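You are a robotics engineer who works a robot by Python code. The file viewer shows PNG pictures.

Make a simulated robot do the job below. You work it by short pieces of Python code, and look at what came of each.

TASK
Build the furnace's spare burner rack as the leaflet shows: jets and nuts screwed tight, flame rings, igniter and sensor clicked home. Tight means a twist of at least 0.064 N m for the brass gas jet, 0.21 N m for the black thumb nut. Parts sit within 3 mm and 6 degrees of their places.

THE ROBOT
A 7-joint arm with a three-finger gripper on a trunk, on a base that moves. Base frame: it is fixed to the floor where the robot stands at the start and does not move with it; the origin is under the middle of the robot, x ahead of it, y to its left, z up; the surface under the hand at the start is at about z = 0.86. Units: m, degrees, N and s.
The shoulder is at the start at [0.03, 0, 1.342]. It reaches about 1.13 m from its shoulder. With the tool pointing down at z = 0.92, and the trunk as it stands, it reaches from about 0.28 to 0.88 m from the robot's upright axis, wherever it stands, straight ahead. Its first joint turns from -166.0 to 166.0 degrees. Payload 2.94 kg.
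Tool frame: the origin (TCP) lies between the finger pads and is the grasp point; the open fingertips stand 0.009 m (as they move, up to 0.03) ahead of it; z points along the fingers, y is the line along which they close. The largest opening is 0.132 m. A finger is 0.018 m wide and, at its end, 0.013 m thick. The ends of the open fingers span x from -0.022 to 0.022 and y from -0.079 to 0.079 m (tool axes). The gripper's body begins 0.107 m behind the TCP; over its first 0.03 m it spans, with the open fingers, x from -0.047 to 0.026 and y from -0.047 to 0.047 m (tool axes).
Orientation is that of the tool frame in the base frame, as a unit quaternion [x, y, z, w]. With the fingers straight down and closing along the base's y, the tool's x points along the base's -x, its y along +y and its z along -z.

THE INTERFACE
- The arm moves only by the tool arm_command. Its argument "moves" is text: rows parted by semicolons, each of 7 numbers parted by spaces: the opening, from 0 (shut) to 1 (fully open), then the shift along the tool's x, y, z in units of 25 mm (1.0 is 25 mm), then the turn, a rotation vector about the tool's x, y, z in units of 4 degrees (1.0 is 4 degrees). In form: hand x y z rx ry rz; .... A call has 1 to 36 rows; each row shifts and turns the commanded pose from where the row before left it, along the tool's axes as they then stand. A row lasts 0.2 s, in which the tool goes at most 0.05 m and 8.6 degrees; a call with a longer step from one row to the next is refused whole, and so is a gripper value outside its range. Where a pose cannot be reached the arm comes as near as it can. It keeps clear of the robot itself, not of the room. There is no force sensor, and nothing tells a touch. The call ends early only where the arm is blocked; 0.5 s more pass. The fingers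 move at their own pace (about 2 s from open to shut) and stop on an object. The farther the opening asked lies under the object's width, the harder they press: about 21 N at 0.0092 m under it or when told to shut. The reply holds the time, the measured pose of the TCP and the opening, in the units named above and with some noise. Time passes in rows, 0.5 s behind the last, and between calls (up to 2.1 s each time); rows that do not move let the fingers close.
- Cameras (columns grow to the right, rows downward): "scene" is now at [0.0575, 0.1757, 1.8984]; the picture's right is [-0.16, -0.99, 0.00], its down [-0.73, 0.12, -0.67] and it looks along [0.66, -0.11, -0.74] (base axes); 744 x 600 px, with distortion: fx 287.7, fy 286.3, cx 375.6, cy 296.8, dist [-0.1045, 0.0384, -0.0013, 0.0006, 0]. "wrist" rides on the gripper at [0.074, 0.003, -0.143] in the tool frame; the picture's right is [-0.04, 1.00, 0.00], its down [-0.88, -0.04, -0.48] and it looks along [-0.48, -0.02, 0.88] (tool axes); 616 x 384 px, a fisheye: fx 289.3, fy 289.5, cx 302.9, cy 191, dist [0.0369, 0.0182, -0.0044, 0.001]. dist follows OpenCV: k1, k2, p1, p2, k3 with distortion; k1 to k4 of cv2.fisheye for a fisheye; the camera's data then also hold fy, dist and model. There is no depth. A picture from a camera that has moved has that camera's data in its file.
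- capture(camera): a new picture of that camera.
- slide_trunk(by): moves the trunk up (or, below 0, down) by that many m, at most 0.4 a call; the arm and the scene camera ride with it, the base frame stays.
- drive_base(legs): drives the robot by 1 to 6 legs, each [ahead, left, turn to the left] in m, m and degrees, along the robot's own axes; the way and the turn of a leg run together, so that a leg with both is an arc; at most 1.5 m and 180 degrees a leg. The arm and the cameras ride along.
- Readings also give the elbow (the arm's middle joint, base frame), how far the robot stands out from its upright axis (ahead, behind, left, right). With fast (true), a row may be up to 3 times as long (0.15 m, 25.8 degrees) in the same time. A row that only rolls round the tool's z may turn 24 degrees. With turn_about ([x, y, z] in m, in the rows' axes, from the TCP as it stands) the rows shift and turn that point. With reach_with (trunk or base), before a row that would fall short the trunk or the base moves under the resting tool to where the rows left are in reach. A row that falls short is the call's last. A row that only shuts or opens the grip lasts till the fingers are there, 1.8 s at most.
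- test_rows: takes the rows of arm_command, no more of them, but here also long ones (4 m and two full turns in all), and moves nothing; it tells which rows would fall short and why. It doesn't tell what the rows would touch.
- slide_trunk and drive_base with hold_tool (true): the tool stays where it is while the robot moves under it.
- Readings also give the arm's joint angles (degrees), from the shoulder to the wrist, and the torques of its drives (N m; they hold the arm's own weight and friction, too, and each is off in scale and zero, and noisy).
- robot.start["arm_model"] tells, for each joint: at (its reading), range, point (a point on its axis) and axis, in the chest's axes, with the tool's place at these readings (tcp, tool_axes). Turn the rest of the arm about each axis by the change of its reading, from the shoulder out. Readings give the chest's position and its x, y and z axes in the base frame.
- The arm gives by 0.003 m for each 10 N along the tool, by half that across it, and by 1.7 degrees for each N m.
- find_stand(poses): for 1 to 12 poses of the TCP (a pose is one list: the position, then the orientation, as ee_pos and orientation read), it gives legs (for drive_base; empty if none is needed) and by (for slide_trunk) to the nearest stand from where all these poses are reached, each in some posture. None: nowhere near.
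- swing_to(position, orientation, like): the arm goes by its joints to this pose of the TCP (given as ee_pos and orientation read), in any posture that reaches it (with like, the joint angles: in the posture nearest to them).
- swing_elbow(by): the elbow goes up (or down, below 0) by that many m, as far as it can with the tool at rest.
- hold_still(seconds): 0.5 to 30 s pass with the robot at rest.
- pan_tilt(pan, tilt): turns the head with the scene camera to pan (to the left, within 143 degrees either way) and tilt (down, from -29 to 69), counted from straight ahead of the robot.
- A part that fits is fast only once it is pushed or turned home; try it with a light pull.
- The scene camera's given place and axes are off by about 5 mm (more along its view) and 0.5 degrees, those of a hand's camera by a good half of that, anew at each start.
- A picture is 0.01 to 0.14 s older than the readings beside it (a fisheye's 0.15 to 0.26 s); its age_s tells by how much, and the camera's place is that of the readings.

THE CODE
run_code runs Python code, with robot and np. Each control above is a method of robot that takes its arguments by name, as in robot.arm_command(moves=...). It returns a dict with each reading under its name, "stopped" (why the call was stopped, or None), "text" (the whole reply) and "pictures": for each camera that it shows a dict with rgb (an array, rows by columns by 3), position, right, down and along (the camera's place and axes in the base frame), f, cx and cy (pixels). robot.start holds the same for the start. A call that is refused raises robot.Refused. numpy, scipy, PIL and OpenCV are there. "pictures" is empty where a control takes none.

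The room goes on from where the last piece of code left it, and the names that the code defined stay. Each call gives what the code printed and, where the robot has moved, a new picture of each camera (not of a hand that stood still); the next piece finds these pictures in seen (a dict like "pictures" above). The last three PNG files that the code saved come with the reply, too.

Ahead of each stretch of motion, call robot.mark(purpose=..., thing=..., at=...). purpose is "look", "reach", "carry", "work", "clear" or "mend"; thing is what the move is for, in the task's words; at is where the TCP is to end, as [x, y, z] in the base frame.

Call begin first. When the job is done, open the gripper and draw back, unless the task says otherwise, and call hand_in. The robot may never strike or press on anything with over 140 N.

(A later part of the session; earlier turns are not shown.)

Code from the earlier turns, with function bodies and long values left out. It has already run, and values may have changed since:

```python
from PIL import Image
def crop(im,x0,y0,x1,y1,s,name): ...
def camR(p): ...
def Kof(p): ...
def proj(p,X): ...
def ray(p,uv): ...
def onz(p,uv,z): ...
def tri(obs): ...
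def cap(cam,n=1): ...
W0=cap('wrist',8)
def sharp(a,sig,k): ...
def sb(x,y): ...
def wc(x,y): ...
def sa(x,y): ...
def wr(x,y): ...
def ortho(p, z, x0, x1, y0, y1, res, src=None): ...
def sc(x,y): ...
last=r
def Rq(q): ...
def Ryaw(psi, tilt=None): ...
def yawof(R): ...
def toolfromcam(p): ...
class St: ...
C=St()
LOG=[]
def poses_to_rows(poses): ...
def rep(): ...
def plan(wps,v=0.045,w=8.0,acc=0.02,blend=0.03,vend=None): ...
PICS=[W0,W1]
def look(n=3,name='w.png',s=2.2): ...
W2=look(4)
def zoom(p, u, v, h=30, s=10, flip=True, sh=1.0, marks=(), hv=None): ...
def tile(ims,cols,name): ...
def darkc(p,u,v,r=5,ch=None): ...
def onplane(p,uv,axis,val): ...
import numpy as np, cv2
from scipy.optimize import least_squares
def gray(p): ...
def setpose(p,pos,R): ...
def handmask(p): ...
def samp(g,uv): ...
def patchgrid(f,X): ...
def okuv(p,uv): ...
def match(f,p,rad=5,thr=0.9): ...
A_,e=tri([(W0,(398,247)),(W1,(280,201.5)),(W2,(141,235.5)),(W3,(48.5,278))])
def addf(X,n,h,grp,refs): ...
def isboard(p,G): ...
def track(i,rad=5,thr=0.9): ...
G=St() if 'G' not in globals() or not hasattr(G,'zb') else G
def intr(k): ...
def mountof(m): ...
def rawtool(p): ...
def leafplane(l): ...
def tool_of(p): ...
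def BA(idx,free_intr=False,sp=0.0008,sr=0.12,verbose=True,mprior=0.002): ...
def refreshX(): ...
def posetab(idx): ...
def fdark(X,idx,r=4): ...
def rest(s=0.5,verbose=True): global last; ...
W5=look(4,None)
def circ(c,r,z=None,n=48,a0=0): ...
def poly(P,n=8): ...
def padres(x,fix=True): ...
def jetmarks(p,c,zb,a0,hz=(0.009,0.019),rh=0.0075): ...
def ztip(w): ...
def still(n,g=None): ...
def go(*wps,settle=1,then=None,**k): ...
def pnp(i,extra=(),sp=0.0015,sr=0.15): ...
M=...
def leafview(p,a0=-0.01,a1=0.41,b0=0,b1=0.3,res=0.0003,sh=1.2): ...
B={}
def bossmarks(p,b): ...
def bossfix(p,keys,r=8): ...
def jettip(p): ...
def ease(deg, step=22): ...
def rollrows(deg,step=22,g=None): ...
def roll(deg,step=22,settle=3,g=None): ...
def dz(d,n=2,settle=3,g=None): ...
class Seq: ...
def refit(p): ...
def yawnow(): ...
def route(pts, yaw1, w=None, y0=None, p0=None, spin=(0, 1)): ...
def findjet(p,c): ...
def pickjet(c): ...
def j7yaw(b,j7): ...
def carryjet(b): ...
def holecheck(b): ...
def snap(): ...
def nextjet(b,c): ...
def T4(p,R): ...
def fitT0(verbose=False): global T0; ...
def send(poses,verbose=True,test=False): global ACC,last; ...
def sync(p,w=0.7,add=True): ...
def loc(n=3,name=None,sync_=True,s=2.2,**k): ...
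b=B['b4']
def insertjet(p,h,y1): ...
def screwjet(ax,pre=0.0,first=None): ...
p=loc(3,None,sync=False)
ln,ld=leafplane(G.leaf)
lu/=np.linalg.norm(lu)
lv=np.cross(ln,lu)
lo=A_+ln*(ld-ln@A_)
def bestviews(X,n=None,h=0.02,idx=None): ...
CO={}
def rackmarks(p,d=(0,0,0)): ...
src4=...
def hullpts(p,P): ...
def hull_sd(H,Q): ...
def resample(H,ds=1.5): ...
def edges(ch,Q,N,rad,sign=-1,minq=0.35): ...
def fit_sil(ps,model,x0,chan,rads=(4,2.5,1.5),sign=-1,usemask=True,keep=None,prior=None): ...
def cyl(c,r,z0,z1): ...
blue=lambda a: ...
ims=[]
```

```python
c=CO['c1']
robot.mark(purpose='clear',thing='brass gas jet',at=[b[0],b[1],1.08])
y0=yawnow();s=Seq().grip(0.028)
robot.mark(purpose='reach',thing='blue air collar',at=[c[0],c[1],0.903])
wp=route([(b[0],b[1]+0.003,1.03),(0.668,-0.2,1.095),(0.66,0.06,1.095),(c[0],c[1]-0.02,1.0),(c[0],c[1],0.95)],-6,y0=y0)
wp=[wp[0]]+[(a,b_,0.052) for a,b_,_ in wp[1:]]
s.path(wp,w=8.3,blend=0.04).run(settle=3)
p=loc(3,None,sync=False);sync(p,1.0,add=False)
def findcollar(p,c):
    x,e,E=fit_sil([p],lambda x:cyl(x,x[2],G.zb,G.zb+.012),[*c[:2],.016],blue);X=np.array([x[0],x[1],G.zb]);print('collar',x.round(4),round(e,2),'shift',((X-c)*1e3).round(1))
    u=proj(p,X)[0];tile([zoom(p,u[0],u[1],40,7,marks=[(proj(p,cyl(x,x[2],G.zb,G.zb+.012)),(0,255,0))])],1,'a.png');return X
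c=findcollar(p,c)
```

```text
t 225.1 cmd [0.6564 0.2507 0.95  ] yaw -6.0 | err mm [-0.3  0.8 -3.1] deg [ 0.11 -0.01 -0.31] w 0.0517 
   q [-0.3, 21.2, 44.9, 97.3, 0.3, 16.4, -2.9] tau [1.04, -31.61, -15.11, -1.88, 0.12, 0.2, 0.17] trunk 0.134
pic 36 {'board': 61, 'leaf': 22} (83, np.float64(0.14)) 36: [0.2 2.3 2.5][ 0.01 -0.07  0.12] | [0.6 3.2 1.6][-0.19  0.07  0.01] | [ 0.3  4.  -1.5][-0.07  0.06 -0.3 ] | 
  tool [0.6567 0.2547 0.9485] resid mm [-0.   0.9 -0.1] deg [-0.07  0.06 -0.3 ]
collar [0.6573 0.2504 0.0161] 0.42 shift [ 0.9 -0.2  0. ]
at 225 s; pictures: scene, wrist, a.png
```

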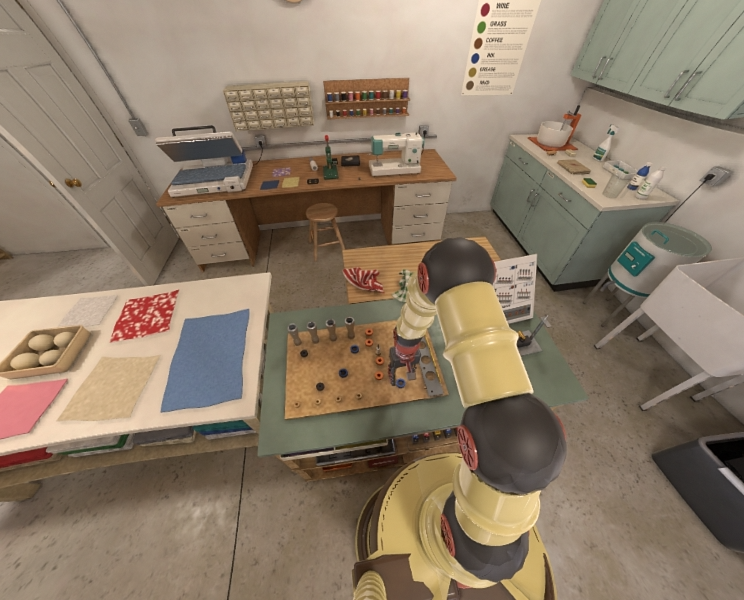

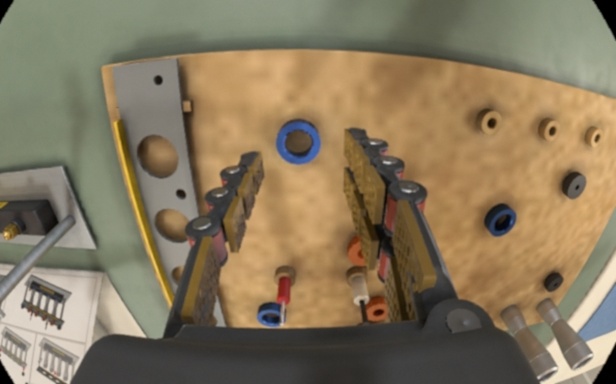

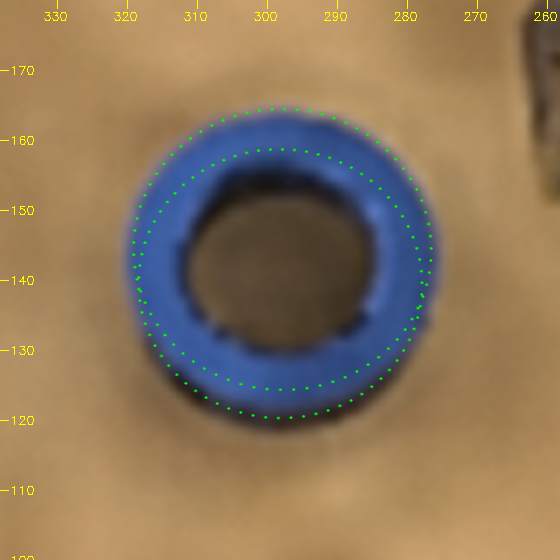

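```python
sync(p,0.7)
def pickcollar(c):
    r=Seq().path([([c[0],c[1],0.925],-6),([c[0],c[1],G.zb+0.033],-6)],v=0.025,acc=0.009).grip(0.026).run()
    assert 0.029<r['width']<0.0345,'width'
def carry(b,zh,yaw=-6,zup=0.975,ztop=1.095,thing='blue air collar',zend=0.93):
    robot.mark(purpose='carry',thing=thing,at=[b[0],b[1],zend])
    wp=route([(C.p[0],C.p[1],zup),(0.675,0.1,ztop),(b[0],max(b[1],-0.12),ztop)]+([(b[0],b[1],1.04)] if b[1]<-0.15 else [])+[(b[0],b[1],zh)],yaw,spin=(0.06,1))
    Seq().path(wp,w=8.3,acc=0.014,blend=0.04).run(settle=3)
pickcollar(c)
b=B['b1'];carry(b,0.995)
p=loc(4,'w.png',sync=False);sync(p,0.7)
tile([zoom(p,303,150,45,10,marks=rackmarks(p))],1,'a.png')
```

```text
tool [0.6567 0.2547 0.9485] resid mm [-0.1  0.8 -0.1] deg [-0.07  0.05 -0.29]
t 227.6 cmd [0.6573 0.2504 0.9028] yaw -6.0 | err mm [ 1.1 -2.7  0.9] deg [ 0.12  0.11 -0.31] w 0.0254 
   q [0.0, 26.8, 46.4, 93.4, 0.0, 13.4, -2.9] tau [0.51, -33.33, -14.95, -0.35, 0.05, 0.32, 0.17] trunk 0.134
Traceback (most recent call last):
  File "code68", line 10, in <module>
    pickcollar(c)
    ~~~~~~~~~~^^^
  File "code68", line 5, in pickcollar
    assert 0.029<r['width']<0.0345,'width'
           ^^^^^^^^^^^^^^^^^^^^^^^
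AssertionError: width
at 228 s; pictures: scene, wrist
```

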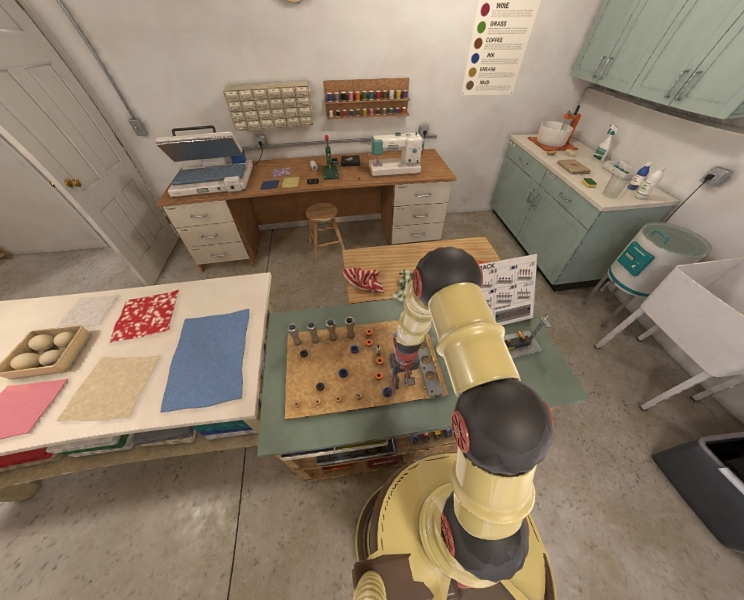

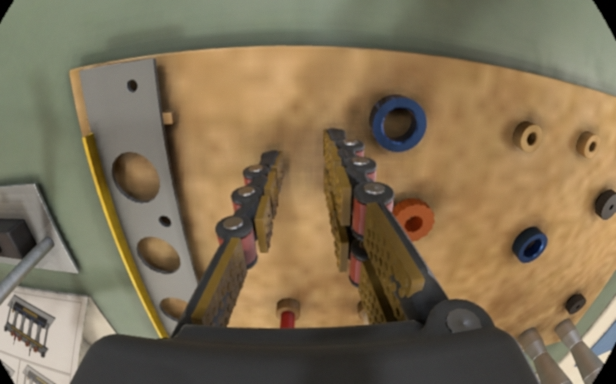

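```python
print(last['text'])
p=loc(4,'w.png',sync=False)
X=onz(p,(398,123),G.zb+0.007)[0];print(X)
x,e,E=fit_sil([p],lambda x:cyl(x,x[2],G.zb,G.zb+x[3]),[*X[:2],.016,.012],blue);print(x,e)
tile([zoom(p,398,123,40,9),zoom(PICS[36],298,142,30,12),zoom(p,303,160,60,6)],2,'a.png')
```

```text
time: 227.6
ee_pos: [0.6584, 0.2477, 0.9037]
orientation: [0.055, 0.998, 0.001, -0.001]
width: 0.0254
joint angles: [0.0, 26.8, 46.4, 93.4, 0.0, 13.4, -2.9]
joint torques: [0.51, -33.33, -14.95, -0.35, 0.05, 0.32, 0.17]
elbow: [0.5194, 0.2719, 1.5686]
joints allow a turn about the tool's z of: [170.0, -170.0]
trunk travel left (down, up): [-0.406, 0.134]
robot x, y, heading: [0.1642, 0.3256, -9.1]
stands out: [0.547, 0.295, 0.275, 0.27]
chest position: [0.1729, 0.3273, 1.3423]
chest axes: [[0.9872, -0.1594, -0.0048], [0.1594, 0.9872, -0.0009], [0.0049, 0.0002, 1.0]]
head pan, tilt: [-9.3, 47.9]
pic 37 {'board': 35, 'leaf': 10} (45, np.float64(0.14)) 37: [0.2 0.1 1.2][-0.06 -0.12  0.03] | [-0.1  1.7 -0.9][-0.25  0.06 -0.01] | [ 1.1 -1.1 -0. ][-0.13  0.17 -0.32] | 
[0.63928455 0.31074687 0.87682143]
[ 6.42881384e-01  3.13962542e-01  1.81453513e-02 -1.13185823e-07] 0.07104408452406949
at 228 s; pictures: w.png, a.png
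```

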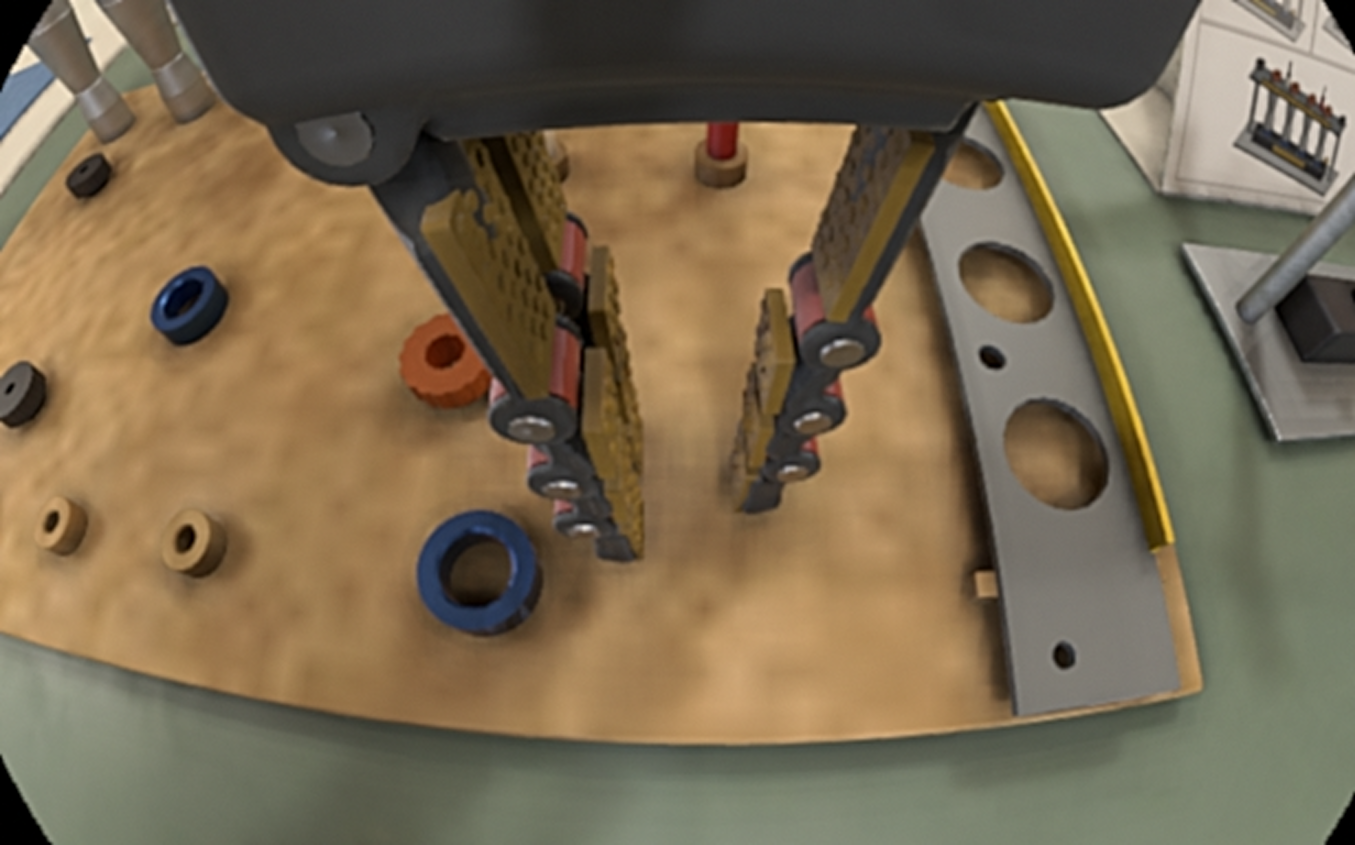

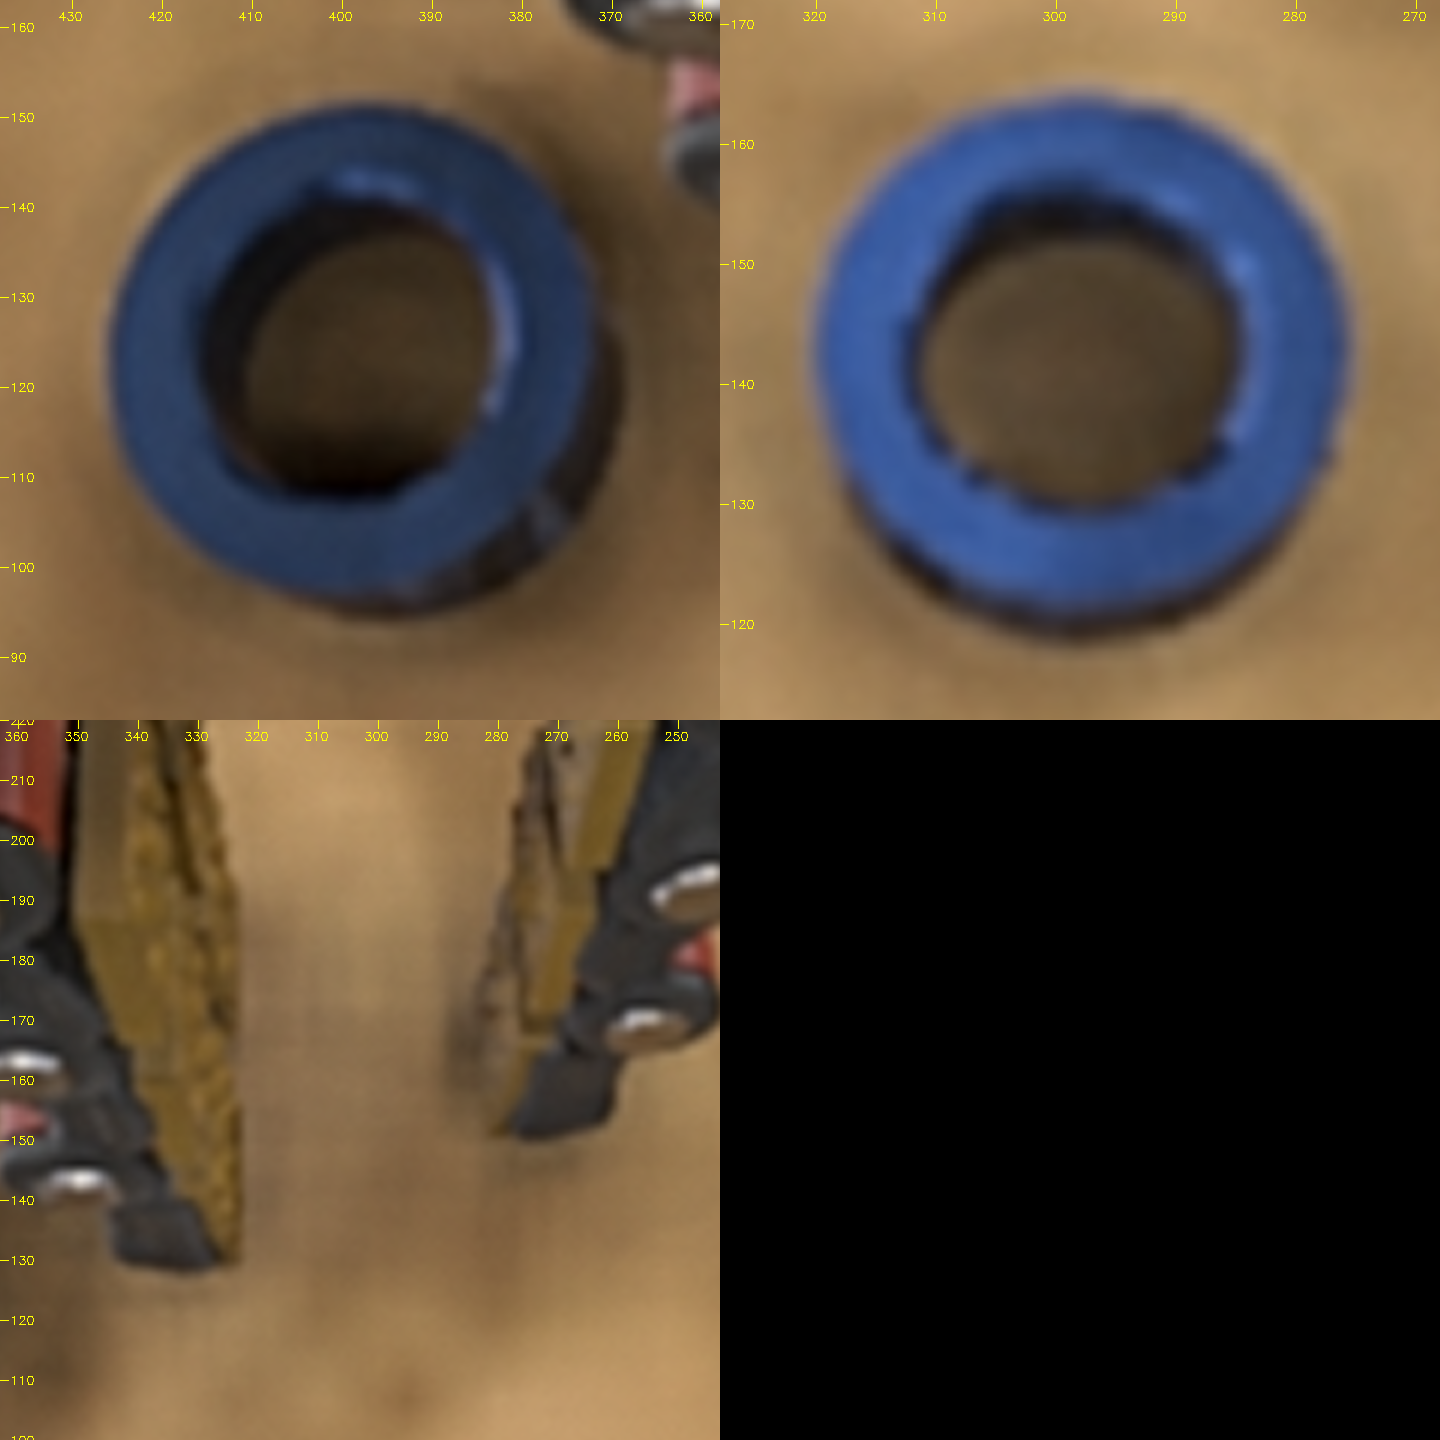

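```python
rest(1.0)
p=loc(4,'w.png',sync=False)
m=(blue(p['f32'])>15).astype(np.uint8);n,lab,st,cen=cv2.connectedComponentsWithStats(m)
for k in range(1,n):
    if st[k,4]>100: print(st[k],cen[k].round(1),onz(p,cen[k],G.zb+.01).round(4))
```

```text
t 228.6 cmd [0.6573 0.2504 0.9028] yaw -6.0 | err mm [ 1.  -2.6  0.8] deg [ 0.12  0.11 -0.31] w 0.0254 
   q [0.0, 26.8, 46.4, 93.4, 0.0, 13.4, -2.9] tau [1.42, -32.26, -15.66, -0.09, 0.16, 0.26, 0.17] trunk 0.134
pic 38 {'board': 35, 'leaf': 10} (45, np.float64(0.14)) 38: [0.2 0.1 1.1][-0.06 -0.11  0.03] | [ 0.   1.6 -0.8][-0.25  0.07 -0.01] | [ 1.1 -1.  -0.1][-0.13  0.18 -0.32] | 
[ 373   98   53   53 1341] [398.6 123.8] [[0.6389 0.3103 0.8798]]
[518 233  28  29 487] [531.9 247.2] [[0.7645 0.4449 0.8798]]
[592 322  24  33 398] [605.9 341.1] [[1.0968 0.7858 0.8798]]
at 229 s; pictures: scene, wrist, w.png
```

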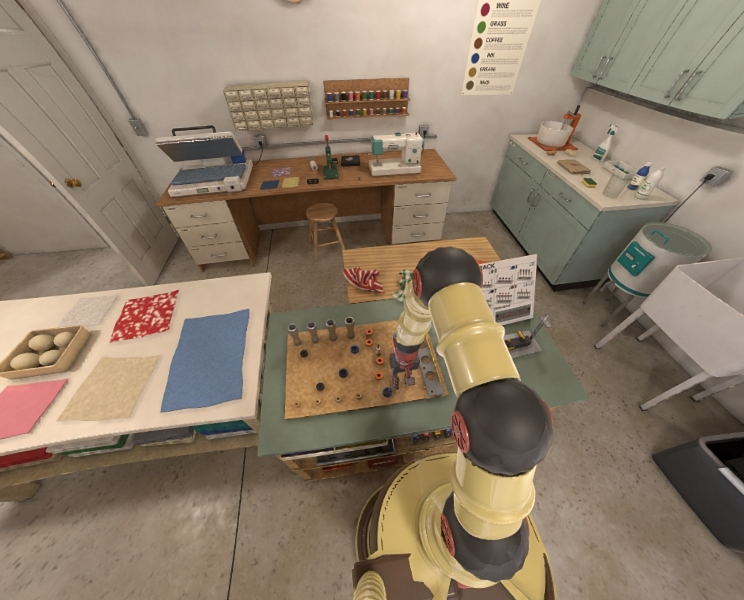

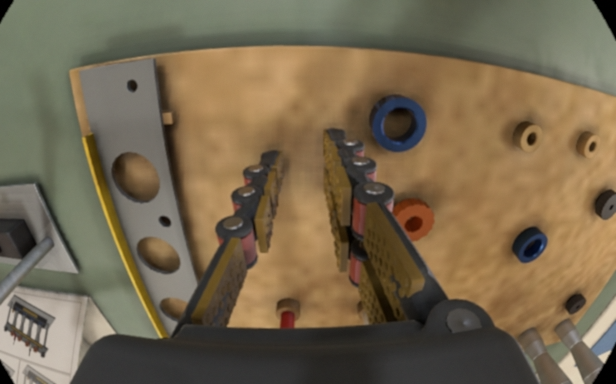

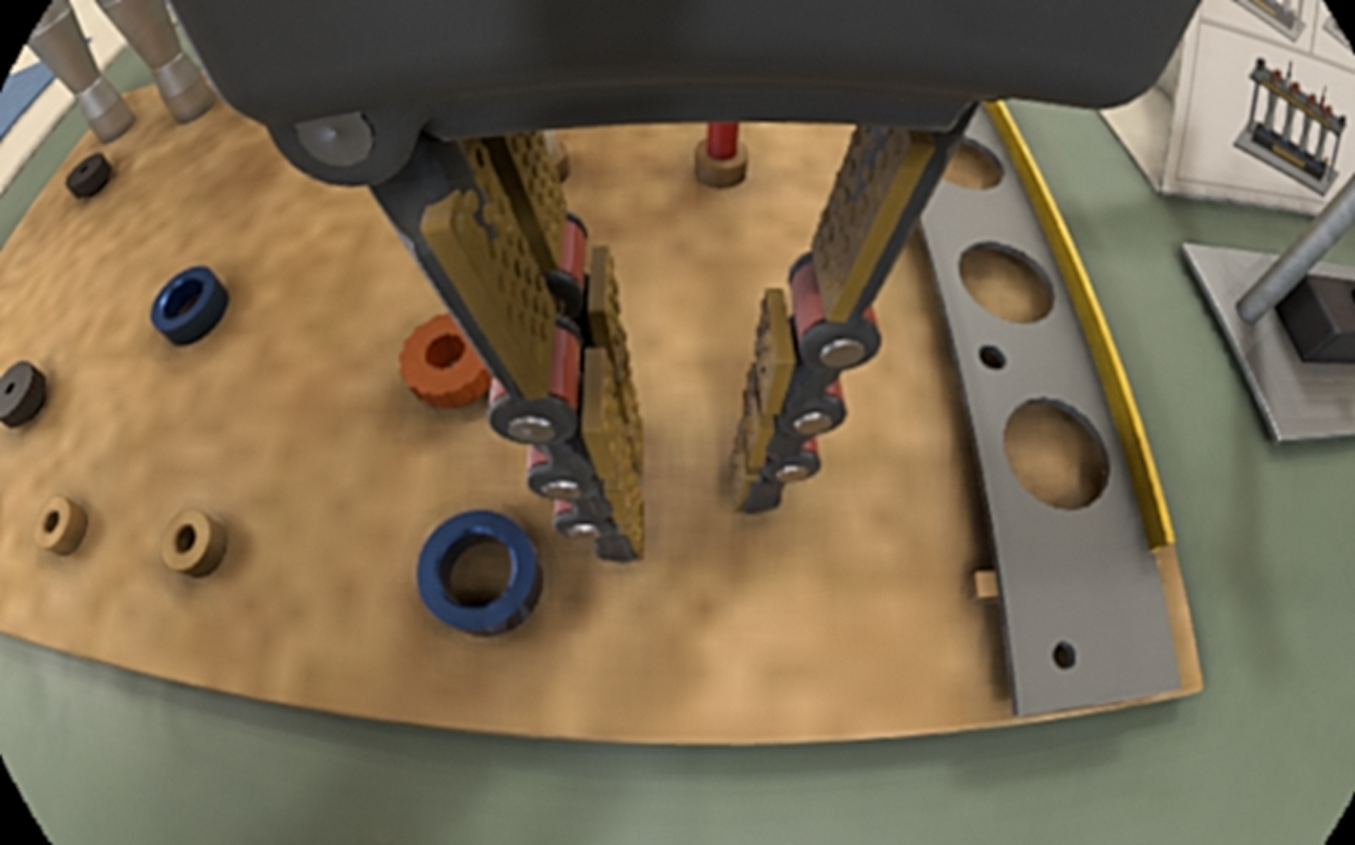

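```python
x,e,E=fit_sil([p],lambda x:cyl(x,x[2],G.zb+.001,G.zb+.011),[0.639,0.3103,.0165],blue);print(x,e)
im0=zoom(p,398,123,40,7,marks=[(proj(p,cyl(x,x[2],G.zb+.001,G.zb+.011)),(0,255,0))])
c=np.array([x[0],x[1],G.zb]);sync(p,0.5,add=False)
robot.mark(purpose='mend',thing='blue air collar',at=[c[0],c[1],0.903])
Seq().path([([C.p[0],C.p[1],0.932],-6,0.052),([c[0],c[1],0.932],-6,0.052),([c[0],c[1],G.zb+0.033],-6,0.052)],v=0.025,acc=0.009,blend=0.012).run(settle=3)
p=loc(3,None,sync=False)
u=proj(p,c)[0];tile([im0,zoom(p,303,160,40,7,marks=[(proj(p,cyl(x,x[2],G.zb+.001,G.zb+.011)),(0,255,0))])],2,'a.png')
```

```text
[0.63937944 0.31056878 0.01703249] 0.11612037080472437
  tool [0.6583 0.2494 0.9028] resid mm [ 1.  -0.5 -0.1] deg [-0.13  0.18 -0.32]
t 230.9 cmd [0.6394 0.3106 0.9028] yaw -6.0 | err mm [-1.7 -1.7  1.8] deg [-0.1   0.35 -0.19] w 0.0515 
   q [-7.5, 24.6, 48.0, 96.4, -0.1, 11.0, 4.7] tau [0.97, -31.27, -14.76, -0.27, 0.18, 0.35, 0.06] trunk 0.134
pic 39 {'board': 34, 'leaf': 3} (37, np.float64(0.15)) 39: [0.8 0.2 1.9][-0.09 -0.05 -0.01] | [ 1.1  1.8 -0.7][-0.09 -0.01 -0.09] | [-0.6  0.2  1.1][-0.19  0.34 -0.28] |
at 231 s; pictures: scene, wrist, a.png
```

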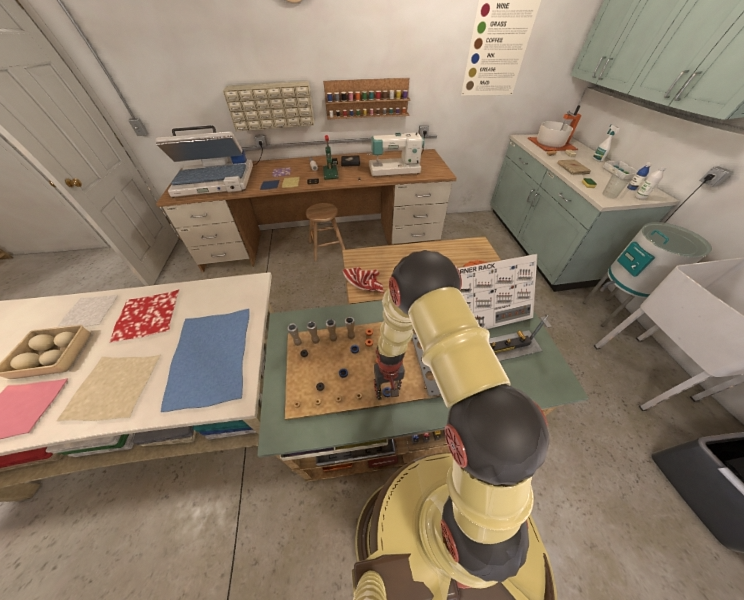

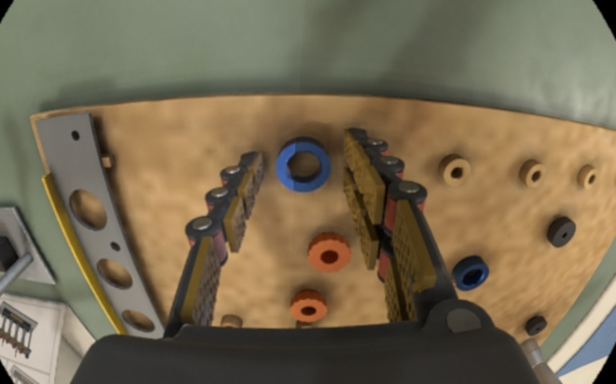

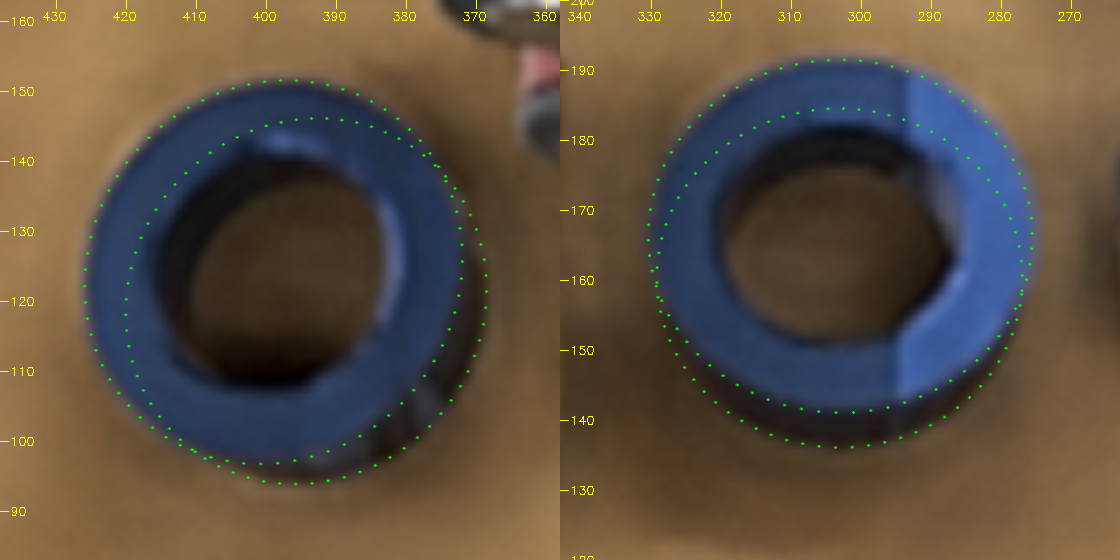

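```python
s=Seq();s.p=s.p+np.array([0.0003,0,-0.0007]);s.add().grip(0.028).run(settle=1)
p=loc(3,None,sync=False)
tile([zoom(p,303,160,40,10,marks=[(proj(p,cyl(x,x[2],G.zb+.001,G.zb+.011)),(0,255,0))])],1,'a.png')
```

```text
t 232.2 cmd [0.6397 0.3106 0.9021] yaw -6.0 | err mm [ 0.  -2.1  2.5] deg [-0.35 -0.1  -0.31] w 0.0326 
   q [-7.6, 24.5, 48.2, 96.5, -1.2, 10.4, 5.9] tau [0.8, -32.13, -14.82, 0.39, 0.05, 0.2, 0.23] trunk 0.134
pic 40 {'board': 36, 'leaf': 3} (39, np.float64(0.15)) 40: [ 1.8 -0.7  1. ][-0.12  0.02  0.06] | [-0.7  2.  -1.3][-0.02  0.   -0.01] | [-0.7 -0.1  1.2][-0.36 -0.1  -0.32] |
at 232 s; pictures: scene, wrist, a.png
```

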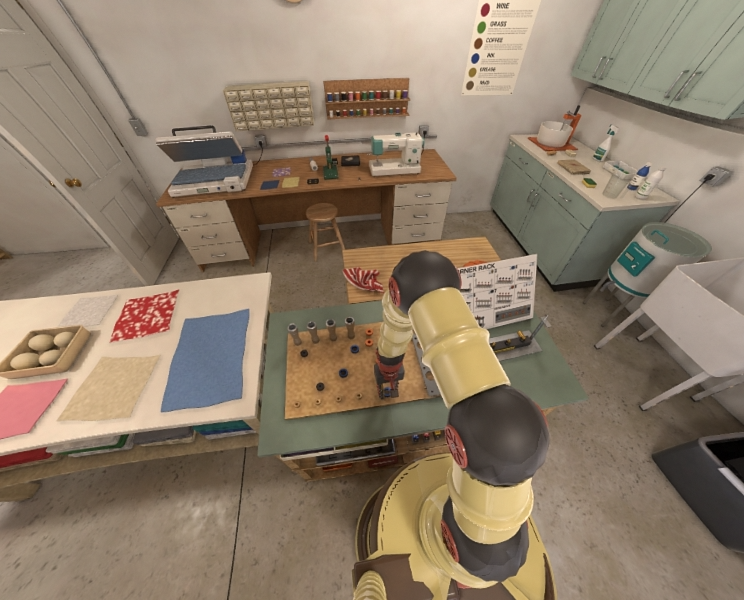

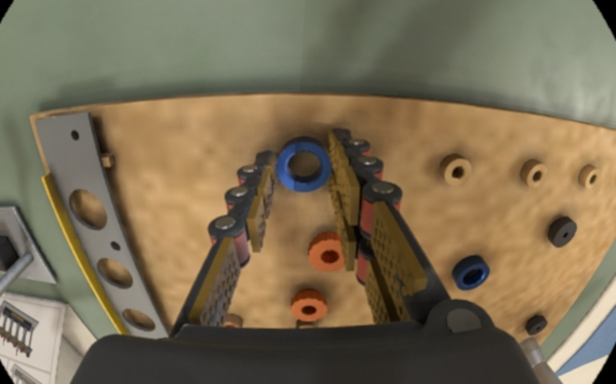

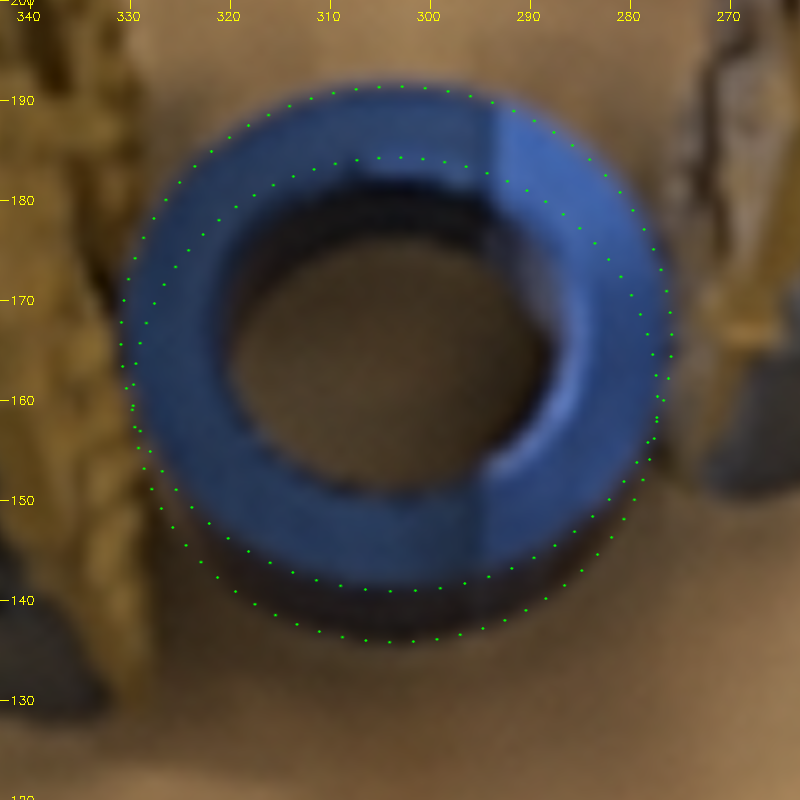

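```python
tp,tR=tool_of(p);HB=tp[2]-G.zb;print('collar bottom in tool z',HB,tR.T@(c-tp)*1e3)
sync(p,0.3,add=False)
b=B['b1'];carry(b+[0,0.003,0],0.995)
p=loc(4,'w.png',sync=False);sync(p,0.7)
tile([zoom(p,303,150,45,10,marks=rackmarks(p))],1,'a.png')
```

```text
collar bottom in tool z 0.03346224810576248 [-0.31503009  0.30431018 33.46183628]
  tool [0.639  0.3105 0.9033] resid mm [-0.2 -0.3  1.1] deg [-0.36 -0.1  -0.32]
t 236.9 cmd [ 0.6828 -0.0907  0.995 ] yaw -6.0 | err mm [ 0.2 -0.4  0.4] deg [-0.11  0.01 -0.19] w 0.0326 
   q [31.2, 35.2, 32.0, 76.0, 0.0, 36.5, -34.2] tau [0.69, -41.07, -19.05, -4.11, 0.04, 0.29, 0.15] trunk 0.134
pic 41 {'board': 31, 'leaf': 29} (60, np.float64(0.16)) 41: [-0.6 -1.2  0.8][0.08 0.02 0.1 ] | [-0.9 -0.8 -0.2][ 0.01  0.01 -0.04] | [-0.7 -1.2  0.2][-0.11  0.02 -0.23] | 
  tool [ 0.6821 -0.0919  0.9952] resid mm [-0.6 -1.1  0.4] deg [-0.1   0.02 -0.22]
at 237 s; pictures: scene, wrist, w.png, a.png
```

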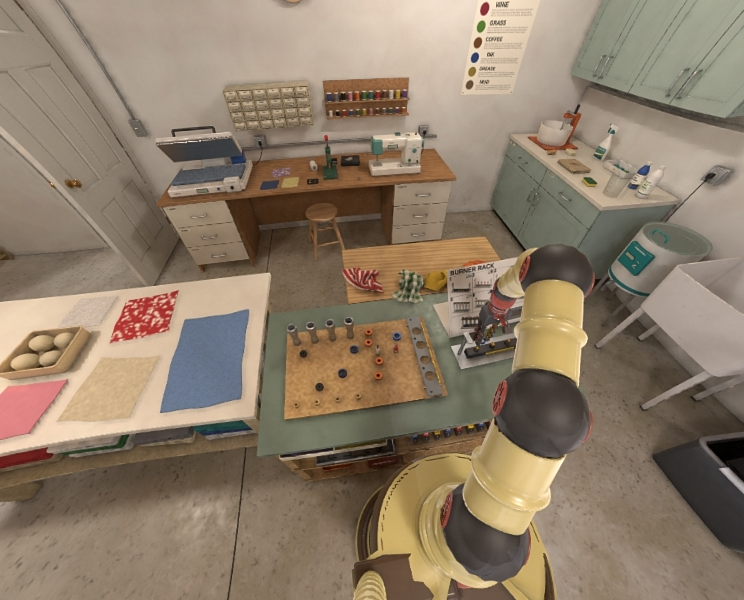

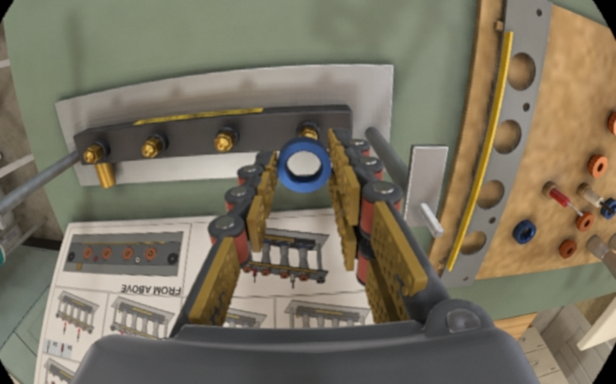

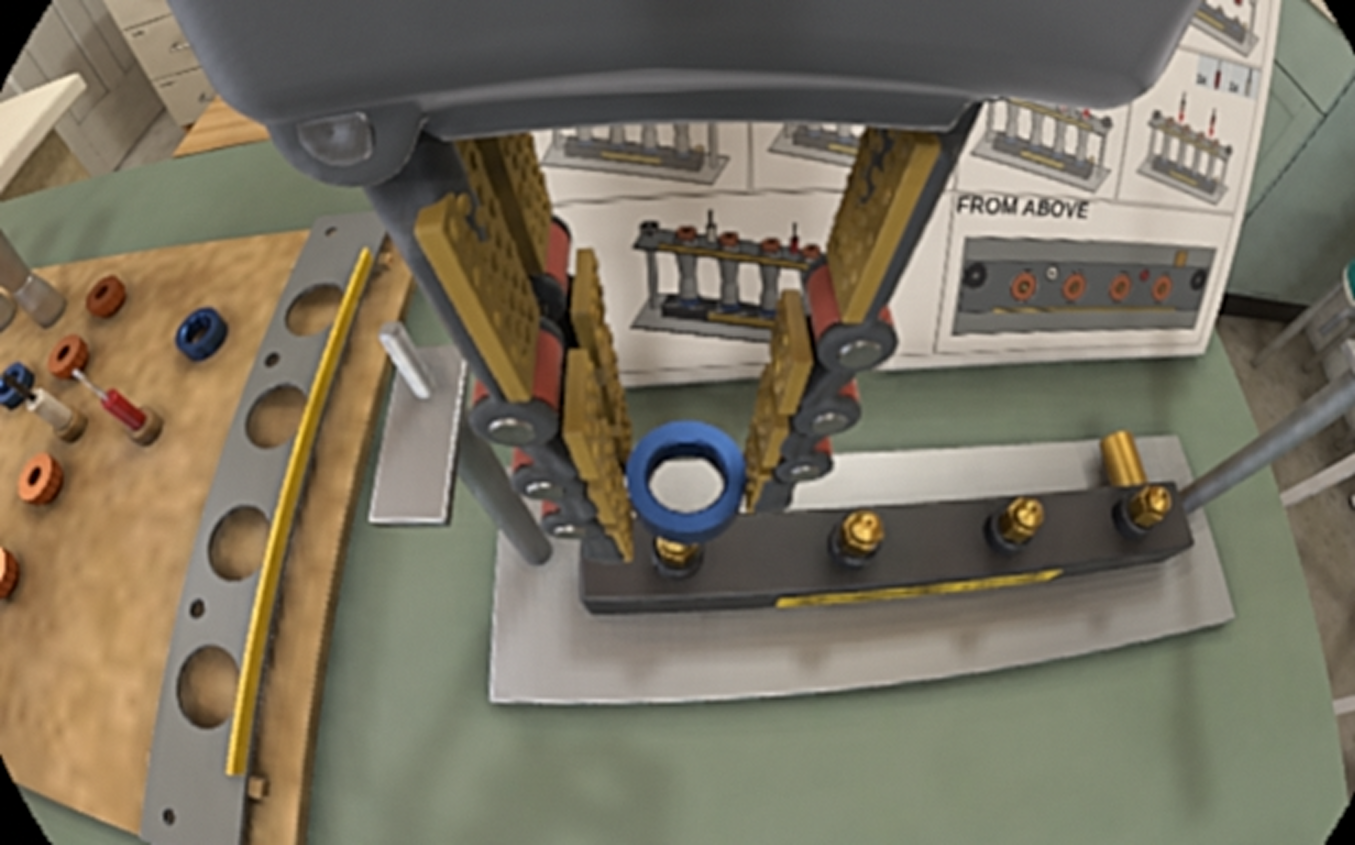

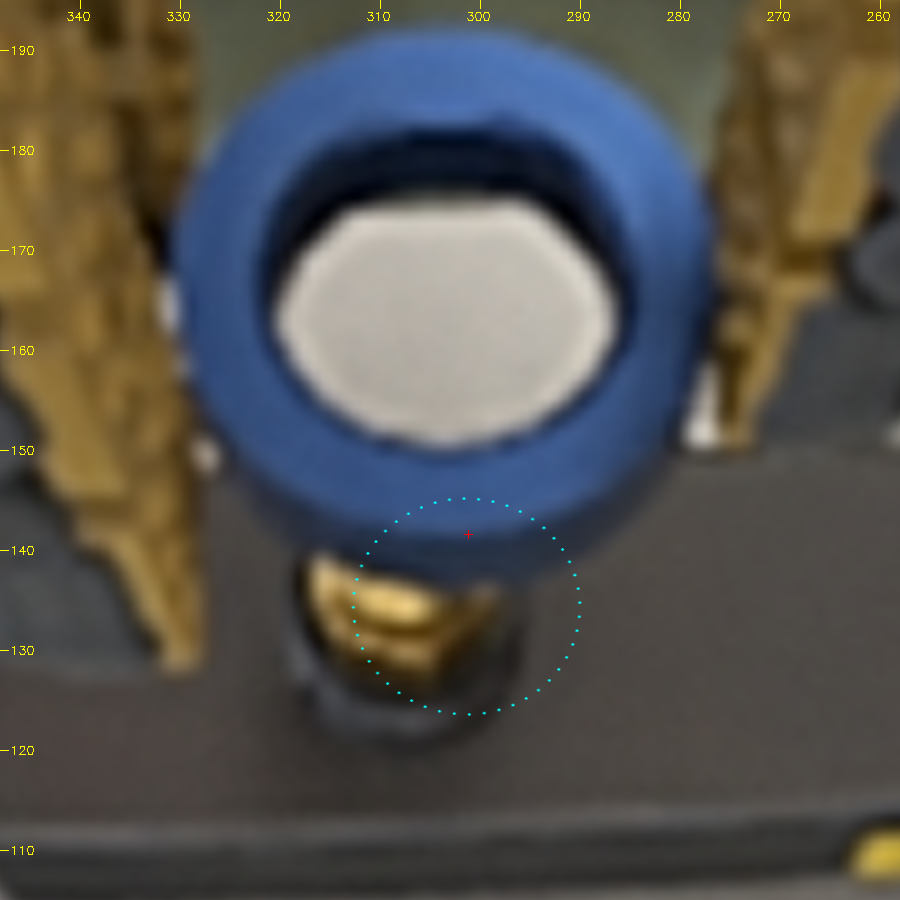

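```python
src5=r'''
def RW(pose,P):
    P=np.atleast_2d(np.array(P,float));c,s=np.cos(pose[2]),np.sin(pose[2]);return np.c_[pose[0]+c*P[:,0]-s*P[:,1],pose[1]+s*P[:,0]+c*P[:,1],P[:,2]]
def box(x0,x1,y0,y1,z0,z1):
    cs=np.array([(x,y,z) for x in(x0,x1) for y in(y0,y1) for z in(z0,z1)]);return cs
def boxedges(b):
    x0,x1,y0,y1,z0,z1=b;E=[]
    for y,sy in((y0,-1),(y1,1)):
        for z,sz in((z0,-1),(z1,1)):E.append(((x0,y,z),(x1,y,z),(0,sy,0),(0,0,sz)))
    for x,sx in((x0,-1),(x1,1)):
        for z,sz in((z0,-1),(z1,1)):E.append(((x,y0,z),(x,y1,z),(sx,0,0),(0,0,sz)))
        for y,sy in((y0,-1),(y1,1)):E.append(((x,y,z0),(x,y,z1),(sx,0,0),(0,sy,0)))
    return [tuple(np.array(t,float) for t in e) for e in E]
def rackboxes(g):
    return [(g[0],g[1],-g[2],g[2],g[3]-0.004,g[3]),(-g[4],g[4],-g[5],g[5],g[3],g[6]),
            (g[7],g[8],g[9]-g[10],g[9]+g[10],g[11]-g[12],g[11]),(g[7],g[8],-g[9]-g[10],-g[9]+g[10],g[11]-g[12],g[11])]
def hitbox(o,P,b):
    lo=np.array(b[0::2])+0.0007;hi=np.array(b[1::2])-0.0007;d=P-o;d=np.where(np.abs(d)<1e-9,1e-9,d)
    t0=(lo-o)/d;t1=(hi-o)/d;tn=np.minimum(t0,t1).max(1);tf=np.maximum(t0,t1).min(1);return (tn<tf)&(tn<1)&(tf>0)
def rack_edges(p,pose,g,rad,parts=(0,1,2,3),occ=(),boxes=None):
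    c,s=np.cos(pose[2]),np.sin(pose[2]);d=p['position']-[pose[0],pose[1],0];o=np.array([c*d[0]+s*d[1],-s*d[0]+c*d[1],d[2]])
    bs=rackboxes(g) if boxes is None else boxes;out=[];ch=p['f32'].mean(2);hm=handmask(p)
    occs=list(occ)+[(0.004,0.022,sy*.1675-.008,sy*.1675+.008,0.864,1.0) for sy in(1,-1)]+[(0.009,0.018,sy*.1675-.005,sy*.1675+.005,1.005,1.031) for sy in(1,-1)]+[(-.011,.011,y-.011,y+.011,.897,.924) for y in(.105,.035,-.035,-.105)]+[(.017,.05,-.134,-.112,.868,.892)]
    for k in parts:
        for j,(A,B_,n1,n2) in enumerate(boxedges(bs[k])):
            if ((o-A)@n1>0)==((o-A)@n2>0): continue
            L=np.linalg.norm(B_-A)
            if L<0.012: continue
            t=np.arange(0.003,L-0.002,0.003)/L;P=A+t[:,None]*(B_-A);ok=np.ones(len(t),bool)
            for m,bb in enumerate(bs):
                if m!=k: ok&=~hitbox(o,P,tuple(np.array(bb)+[-.003,.003,-.003,.003,0,0.001]) if m>0 else bb)
            for bb in occs: ok&=~hitbox(o,P,bb)
            W=RW(pose,P);ok&=(W-p['position'])@p['along']>0.01;Q=proj(p,W);T=proj(p,RW(pose,P+(B_-A)*.001/L))-Q
            N=np.c_[T[:,1],-T[:,0]];N/=np.linalg.norm(N,axis=1)[:,None]+1e-12
            for dd in(-rad-2,0,rad+2):
                q=(Q+dd*N).round().astype(int);ins=(q[:,0]>2)&(q[:,0]<612)&(q[:,1]>2)&(q[:,1]<380);ok&=ins;ok[ins]&=hm[q[ins,1],q[ins,0]]>0
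            if ok.sum()<3: continue
            e,o2=edges(ch,Q[ok],N[ok],rad,0,0.3)
            con=np.abs(samp(ch,e+2*N[ok])-samp(ch,e-2*N[ok]));o2&=con>14
            if o2.sum(): out.append((k,j,t[ok][o2],e[o2],N[ok][o2]))
    return out
def rack_res(p,pose,g,E,boxes=None):
    bs=rackboxes(g) if boxes is None else boxes;r=[]
    for k,j,t,e,N in E:
        A,B_,_,_=boxedges(bs[k])[j];r.append(((proj(p,RW(pose,A+t[:,None]*(B_-A)))-e)*N).sum(1))
    return np.concatenate(r) if r else np.zeros(0)
def drawrack(p,pose,g,E=None,name='a.png',s=2.4,boxes=None):
    M=[(proj(p,RW(pose,np.linspace(A,B_,max(2,int(np.linalg.norm(B_-A)/.004))))),(255,0,0)) for b in (rackboxes(g) if boxes is None else boxes) for A,B_,_,_ in boxedges(b)]
    if E: M+=[(e,(0,255,0)) for k,j,t,e,N in E if len(e)>1]
    a=zoom(p,308,192,308,s,marks=M,hv=192)
    if name: Image.fromarray(a).save(name)
    return a
'''
exec(src5)
mid=(B['b1']+B['b2']+B['b3']+B['b4'])/4;d=B['b1']-B['b4'];POSE0=np.array([mid[0],mid[1],np.arctan2(-d[0],d[1])]);print(POSE0,np.degrees(POSE0[2]))
def WR(pose,X):
    X=np.atleast_2d(X);c,s=np.cos(pose[2]),np.sin(pose[2]);d=X-[pose[0],pose[1],0];return np.c_[c*d[:,0]+s*d[:,1],-s*d[:,0]+c*d[:,1],d[:,2]]
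p10=PICS[10]
print(WR(POSE0,onz(p10,[(387,61),(65,96),(89,177)],0.864)).round(4))
print(WR(POSE0,tri([(p10,(348.5,103)),(W0,wr(178,768))])[0]).round(4),WR(POSE0,tri([(p10,(349,137)),(W0,wr(187,682))])[0]).round(4))
for k,o in M.items(): print(k,WR(POSE0,tri([(PICS[i],uv) for i,uv in o.items()])[0]).round(4))
```

```text
[ 0.67199885 -0.19795445 -0.10217693] -5.854306678271724
[[-0.0539  0.1865  0.864 ]
 [-0.0548 -0.1879  0.864 ]
 [ 0.0554 -0.1879  0.864 ]]
[[-0.0132  0.1441  0.8806]] [[0.0183 0.1446 0.8885]]
studLtop [[0.0122 0.1679 1.0296]]
studLfoot [[0.0109 0.1686 1.0059]]
padL_nr [[-0.0235  0.1588  1.0034]]
padL_nl [[-0.0241  0.1782  1.0048]]
padL_fr [[0.0256 0.1581 1.0046]]
postLfoot [[0.0117 0.1671 0.8643]]
studRtop [[ 0.0117 -0.1669  1.0295]]
studRfoot [[ 0.0108 -0.1672  1.0072]]
padR_nr [[-0.0253 -0.1759  1.0053]]
padR_nl [[-0.0243 -0.1573  1.0046]]
at 237 s; pictures: none, as the robot has not moved
```

```python
g=np.array([-0.0545,0.0545,0.1875,0.864,0.0175,0.144,0.895,-0.0245,0.0255,0.1675,0.010,1.005,0.004])
old=[0,1,2,10,11,12,16,17,18,19]
for rad in (4,2.5,1.5):
    Es={i:rack_edges(PICS[i],POSE0,g,rad) for i in old}
    s=least_squares(lambda x:np.r_[np.concatenate([rack_res(PICS[i],POSE0,x,Es[i]) for i in old]),(x[12]-.004)/.001],g,x_scale=1e-3,loss='soft_l1',f_scale=.4);g=s.x
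    print(g.round(4),np.median(np.abs(s.fun)).round(2),len(s.fun))
RG=g.copy()
def fitrack(p,pose,rads=(7,3,1.5),verbose=True,**k):
    pose0=np.array(pose);pose=pose0.copy()
    for rad in rads:
        E=rack_edges(p,pose,RG,rad,**k)
        s=least_squares(lambda x:rack_res(p,x,RG,E,k.get('boxes')),pose,x_scale=[1e-3,1e-3,5e-3],loss='soft_l1',f_scale=.4);pose=s.x
    if verbose: print('rack',pose.round(4),'deg %.2f'%np.degrees(pose[2]),'shift mm',((pose-pose0)[:2]*1e3).round(2),'ddeg %.2f'%np.degrees(pose[2]-pose0[2]),'med',np.median(np.abs(s.fun)).round(2),len(s.fun))
    return pose,E
for i in (10,11,16,18,27,28,30,31,33,34,35): print(i,end=' ');fitrack(PICS[i],POSE0)
POSE,E=fitrack(PICS[41],POSE0+[0,0.005,0]);drawrack(PICS[41],POSE,RG,E);
```

```text
[-0.0545  0.0547  0.1864  0.8659  0.0173  0.1435  0.8924 -0.0227  0.0248
  0.1678  0.0094  1.0051  0.0031] 0.22 3059
[-0.0545  0.0547  0.1864  0.8659  0.0173  0.1435  0.8923 -0.0225  0.0247
  0.168   0.0095  1.0047  0.0028] 0.22 3022
[-0.0545  0.0547  0.1863  0.866   0.0173  0.1435  0.8923 -0.0225  0.0249
  0.1681  0.0096  1.0044  0.002 ] 0.22 3021
10 rack [ 0.672  -0.1979 -0.1017] deg -5.82 shift mm [-0.02  0.1 ] ddeg 0.03 med 0.18 422
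11 rack [ 0.672  -0.1979 -0.1035] deg -5.93 shift mm [-0.02  0.05] ddeg -0.08 med 0.15 216
16 rack [ 0.6719 -0.1979 -0.1014] deg -5.81 shift mm [-0.08  0.08] ddeg 0.04 med 0.2 217
18 rack [ 0.6723 -0.198  -0.1009] deg -5.78 shift mm [ 0.3  -0.05] ddeg 0.07 med 0.14 325
27 rack [ 0.6723 -0.1982 -0.1026] deg -5.88 shift mm [ 0.34 -0.26] ddeg -0.02 med 0.14 247
28 rack [ 0.6725 -0.1985 -0.1015] deg -5.82 shift mm [ 0.46 -0.53] ddeg 0.04 med 0.1 224
30 rack [ 0.6718 -0.1994 -0.103 ] deg -5.90 shift mm [-0.2 -1.4] ddeg -0.05 med 0.21 241
31 rack [ 0.6719 -0.1992 -0.1024] deg -5.86 shift mm [-0.1  -1.28] ddeg -0.01 med 0.21 221
33 rack [ 0.6712 -0.1967 -0.1046] deg -5.99 shift mm [-0.81  1.29] ddeg -0.14 med 0.14 161
34 rack [ 0.6714 -0.1969 -0.1024] deg -5.87 shift mm [-0.57  1.06] ddeg -0.02 med 0.17 156
35 rack [ 0.6715 -0.1939 -0.1069] deg -6.13 shift mm [-0.53  4.05] ddeg -0.27 med 0.14 348
rack [ 0.6715 -0.1927 -0.1082] deg -6.20 shift mm [-0.47  0.3 ] ddeg -0.34 med 0.18 376
at 237 s; pictures: a.png
```

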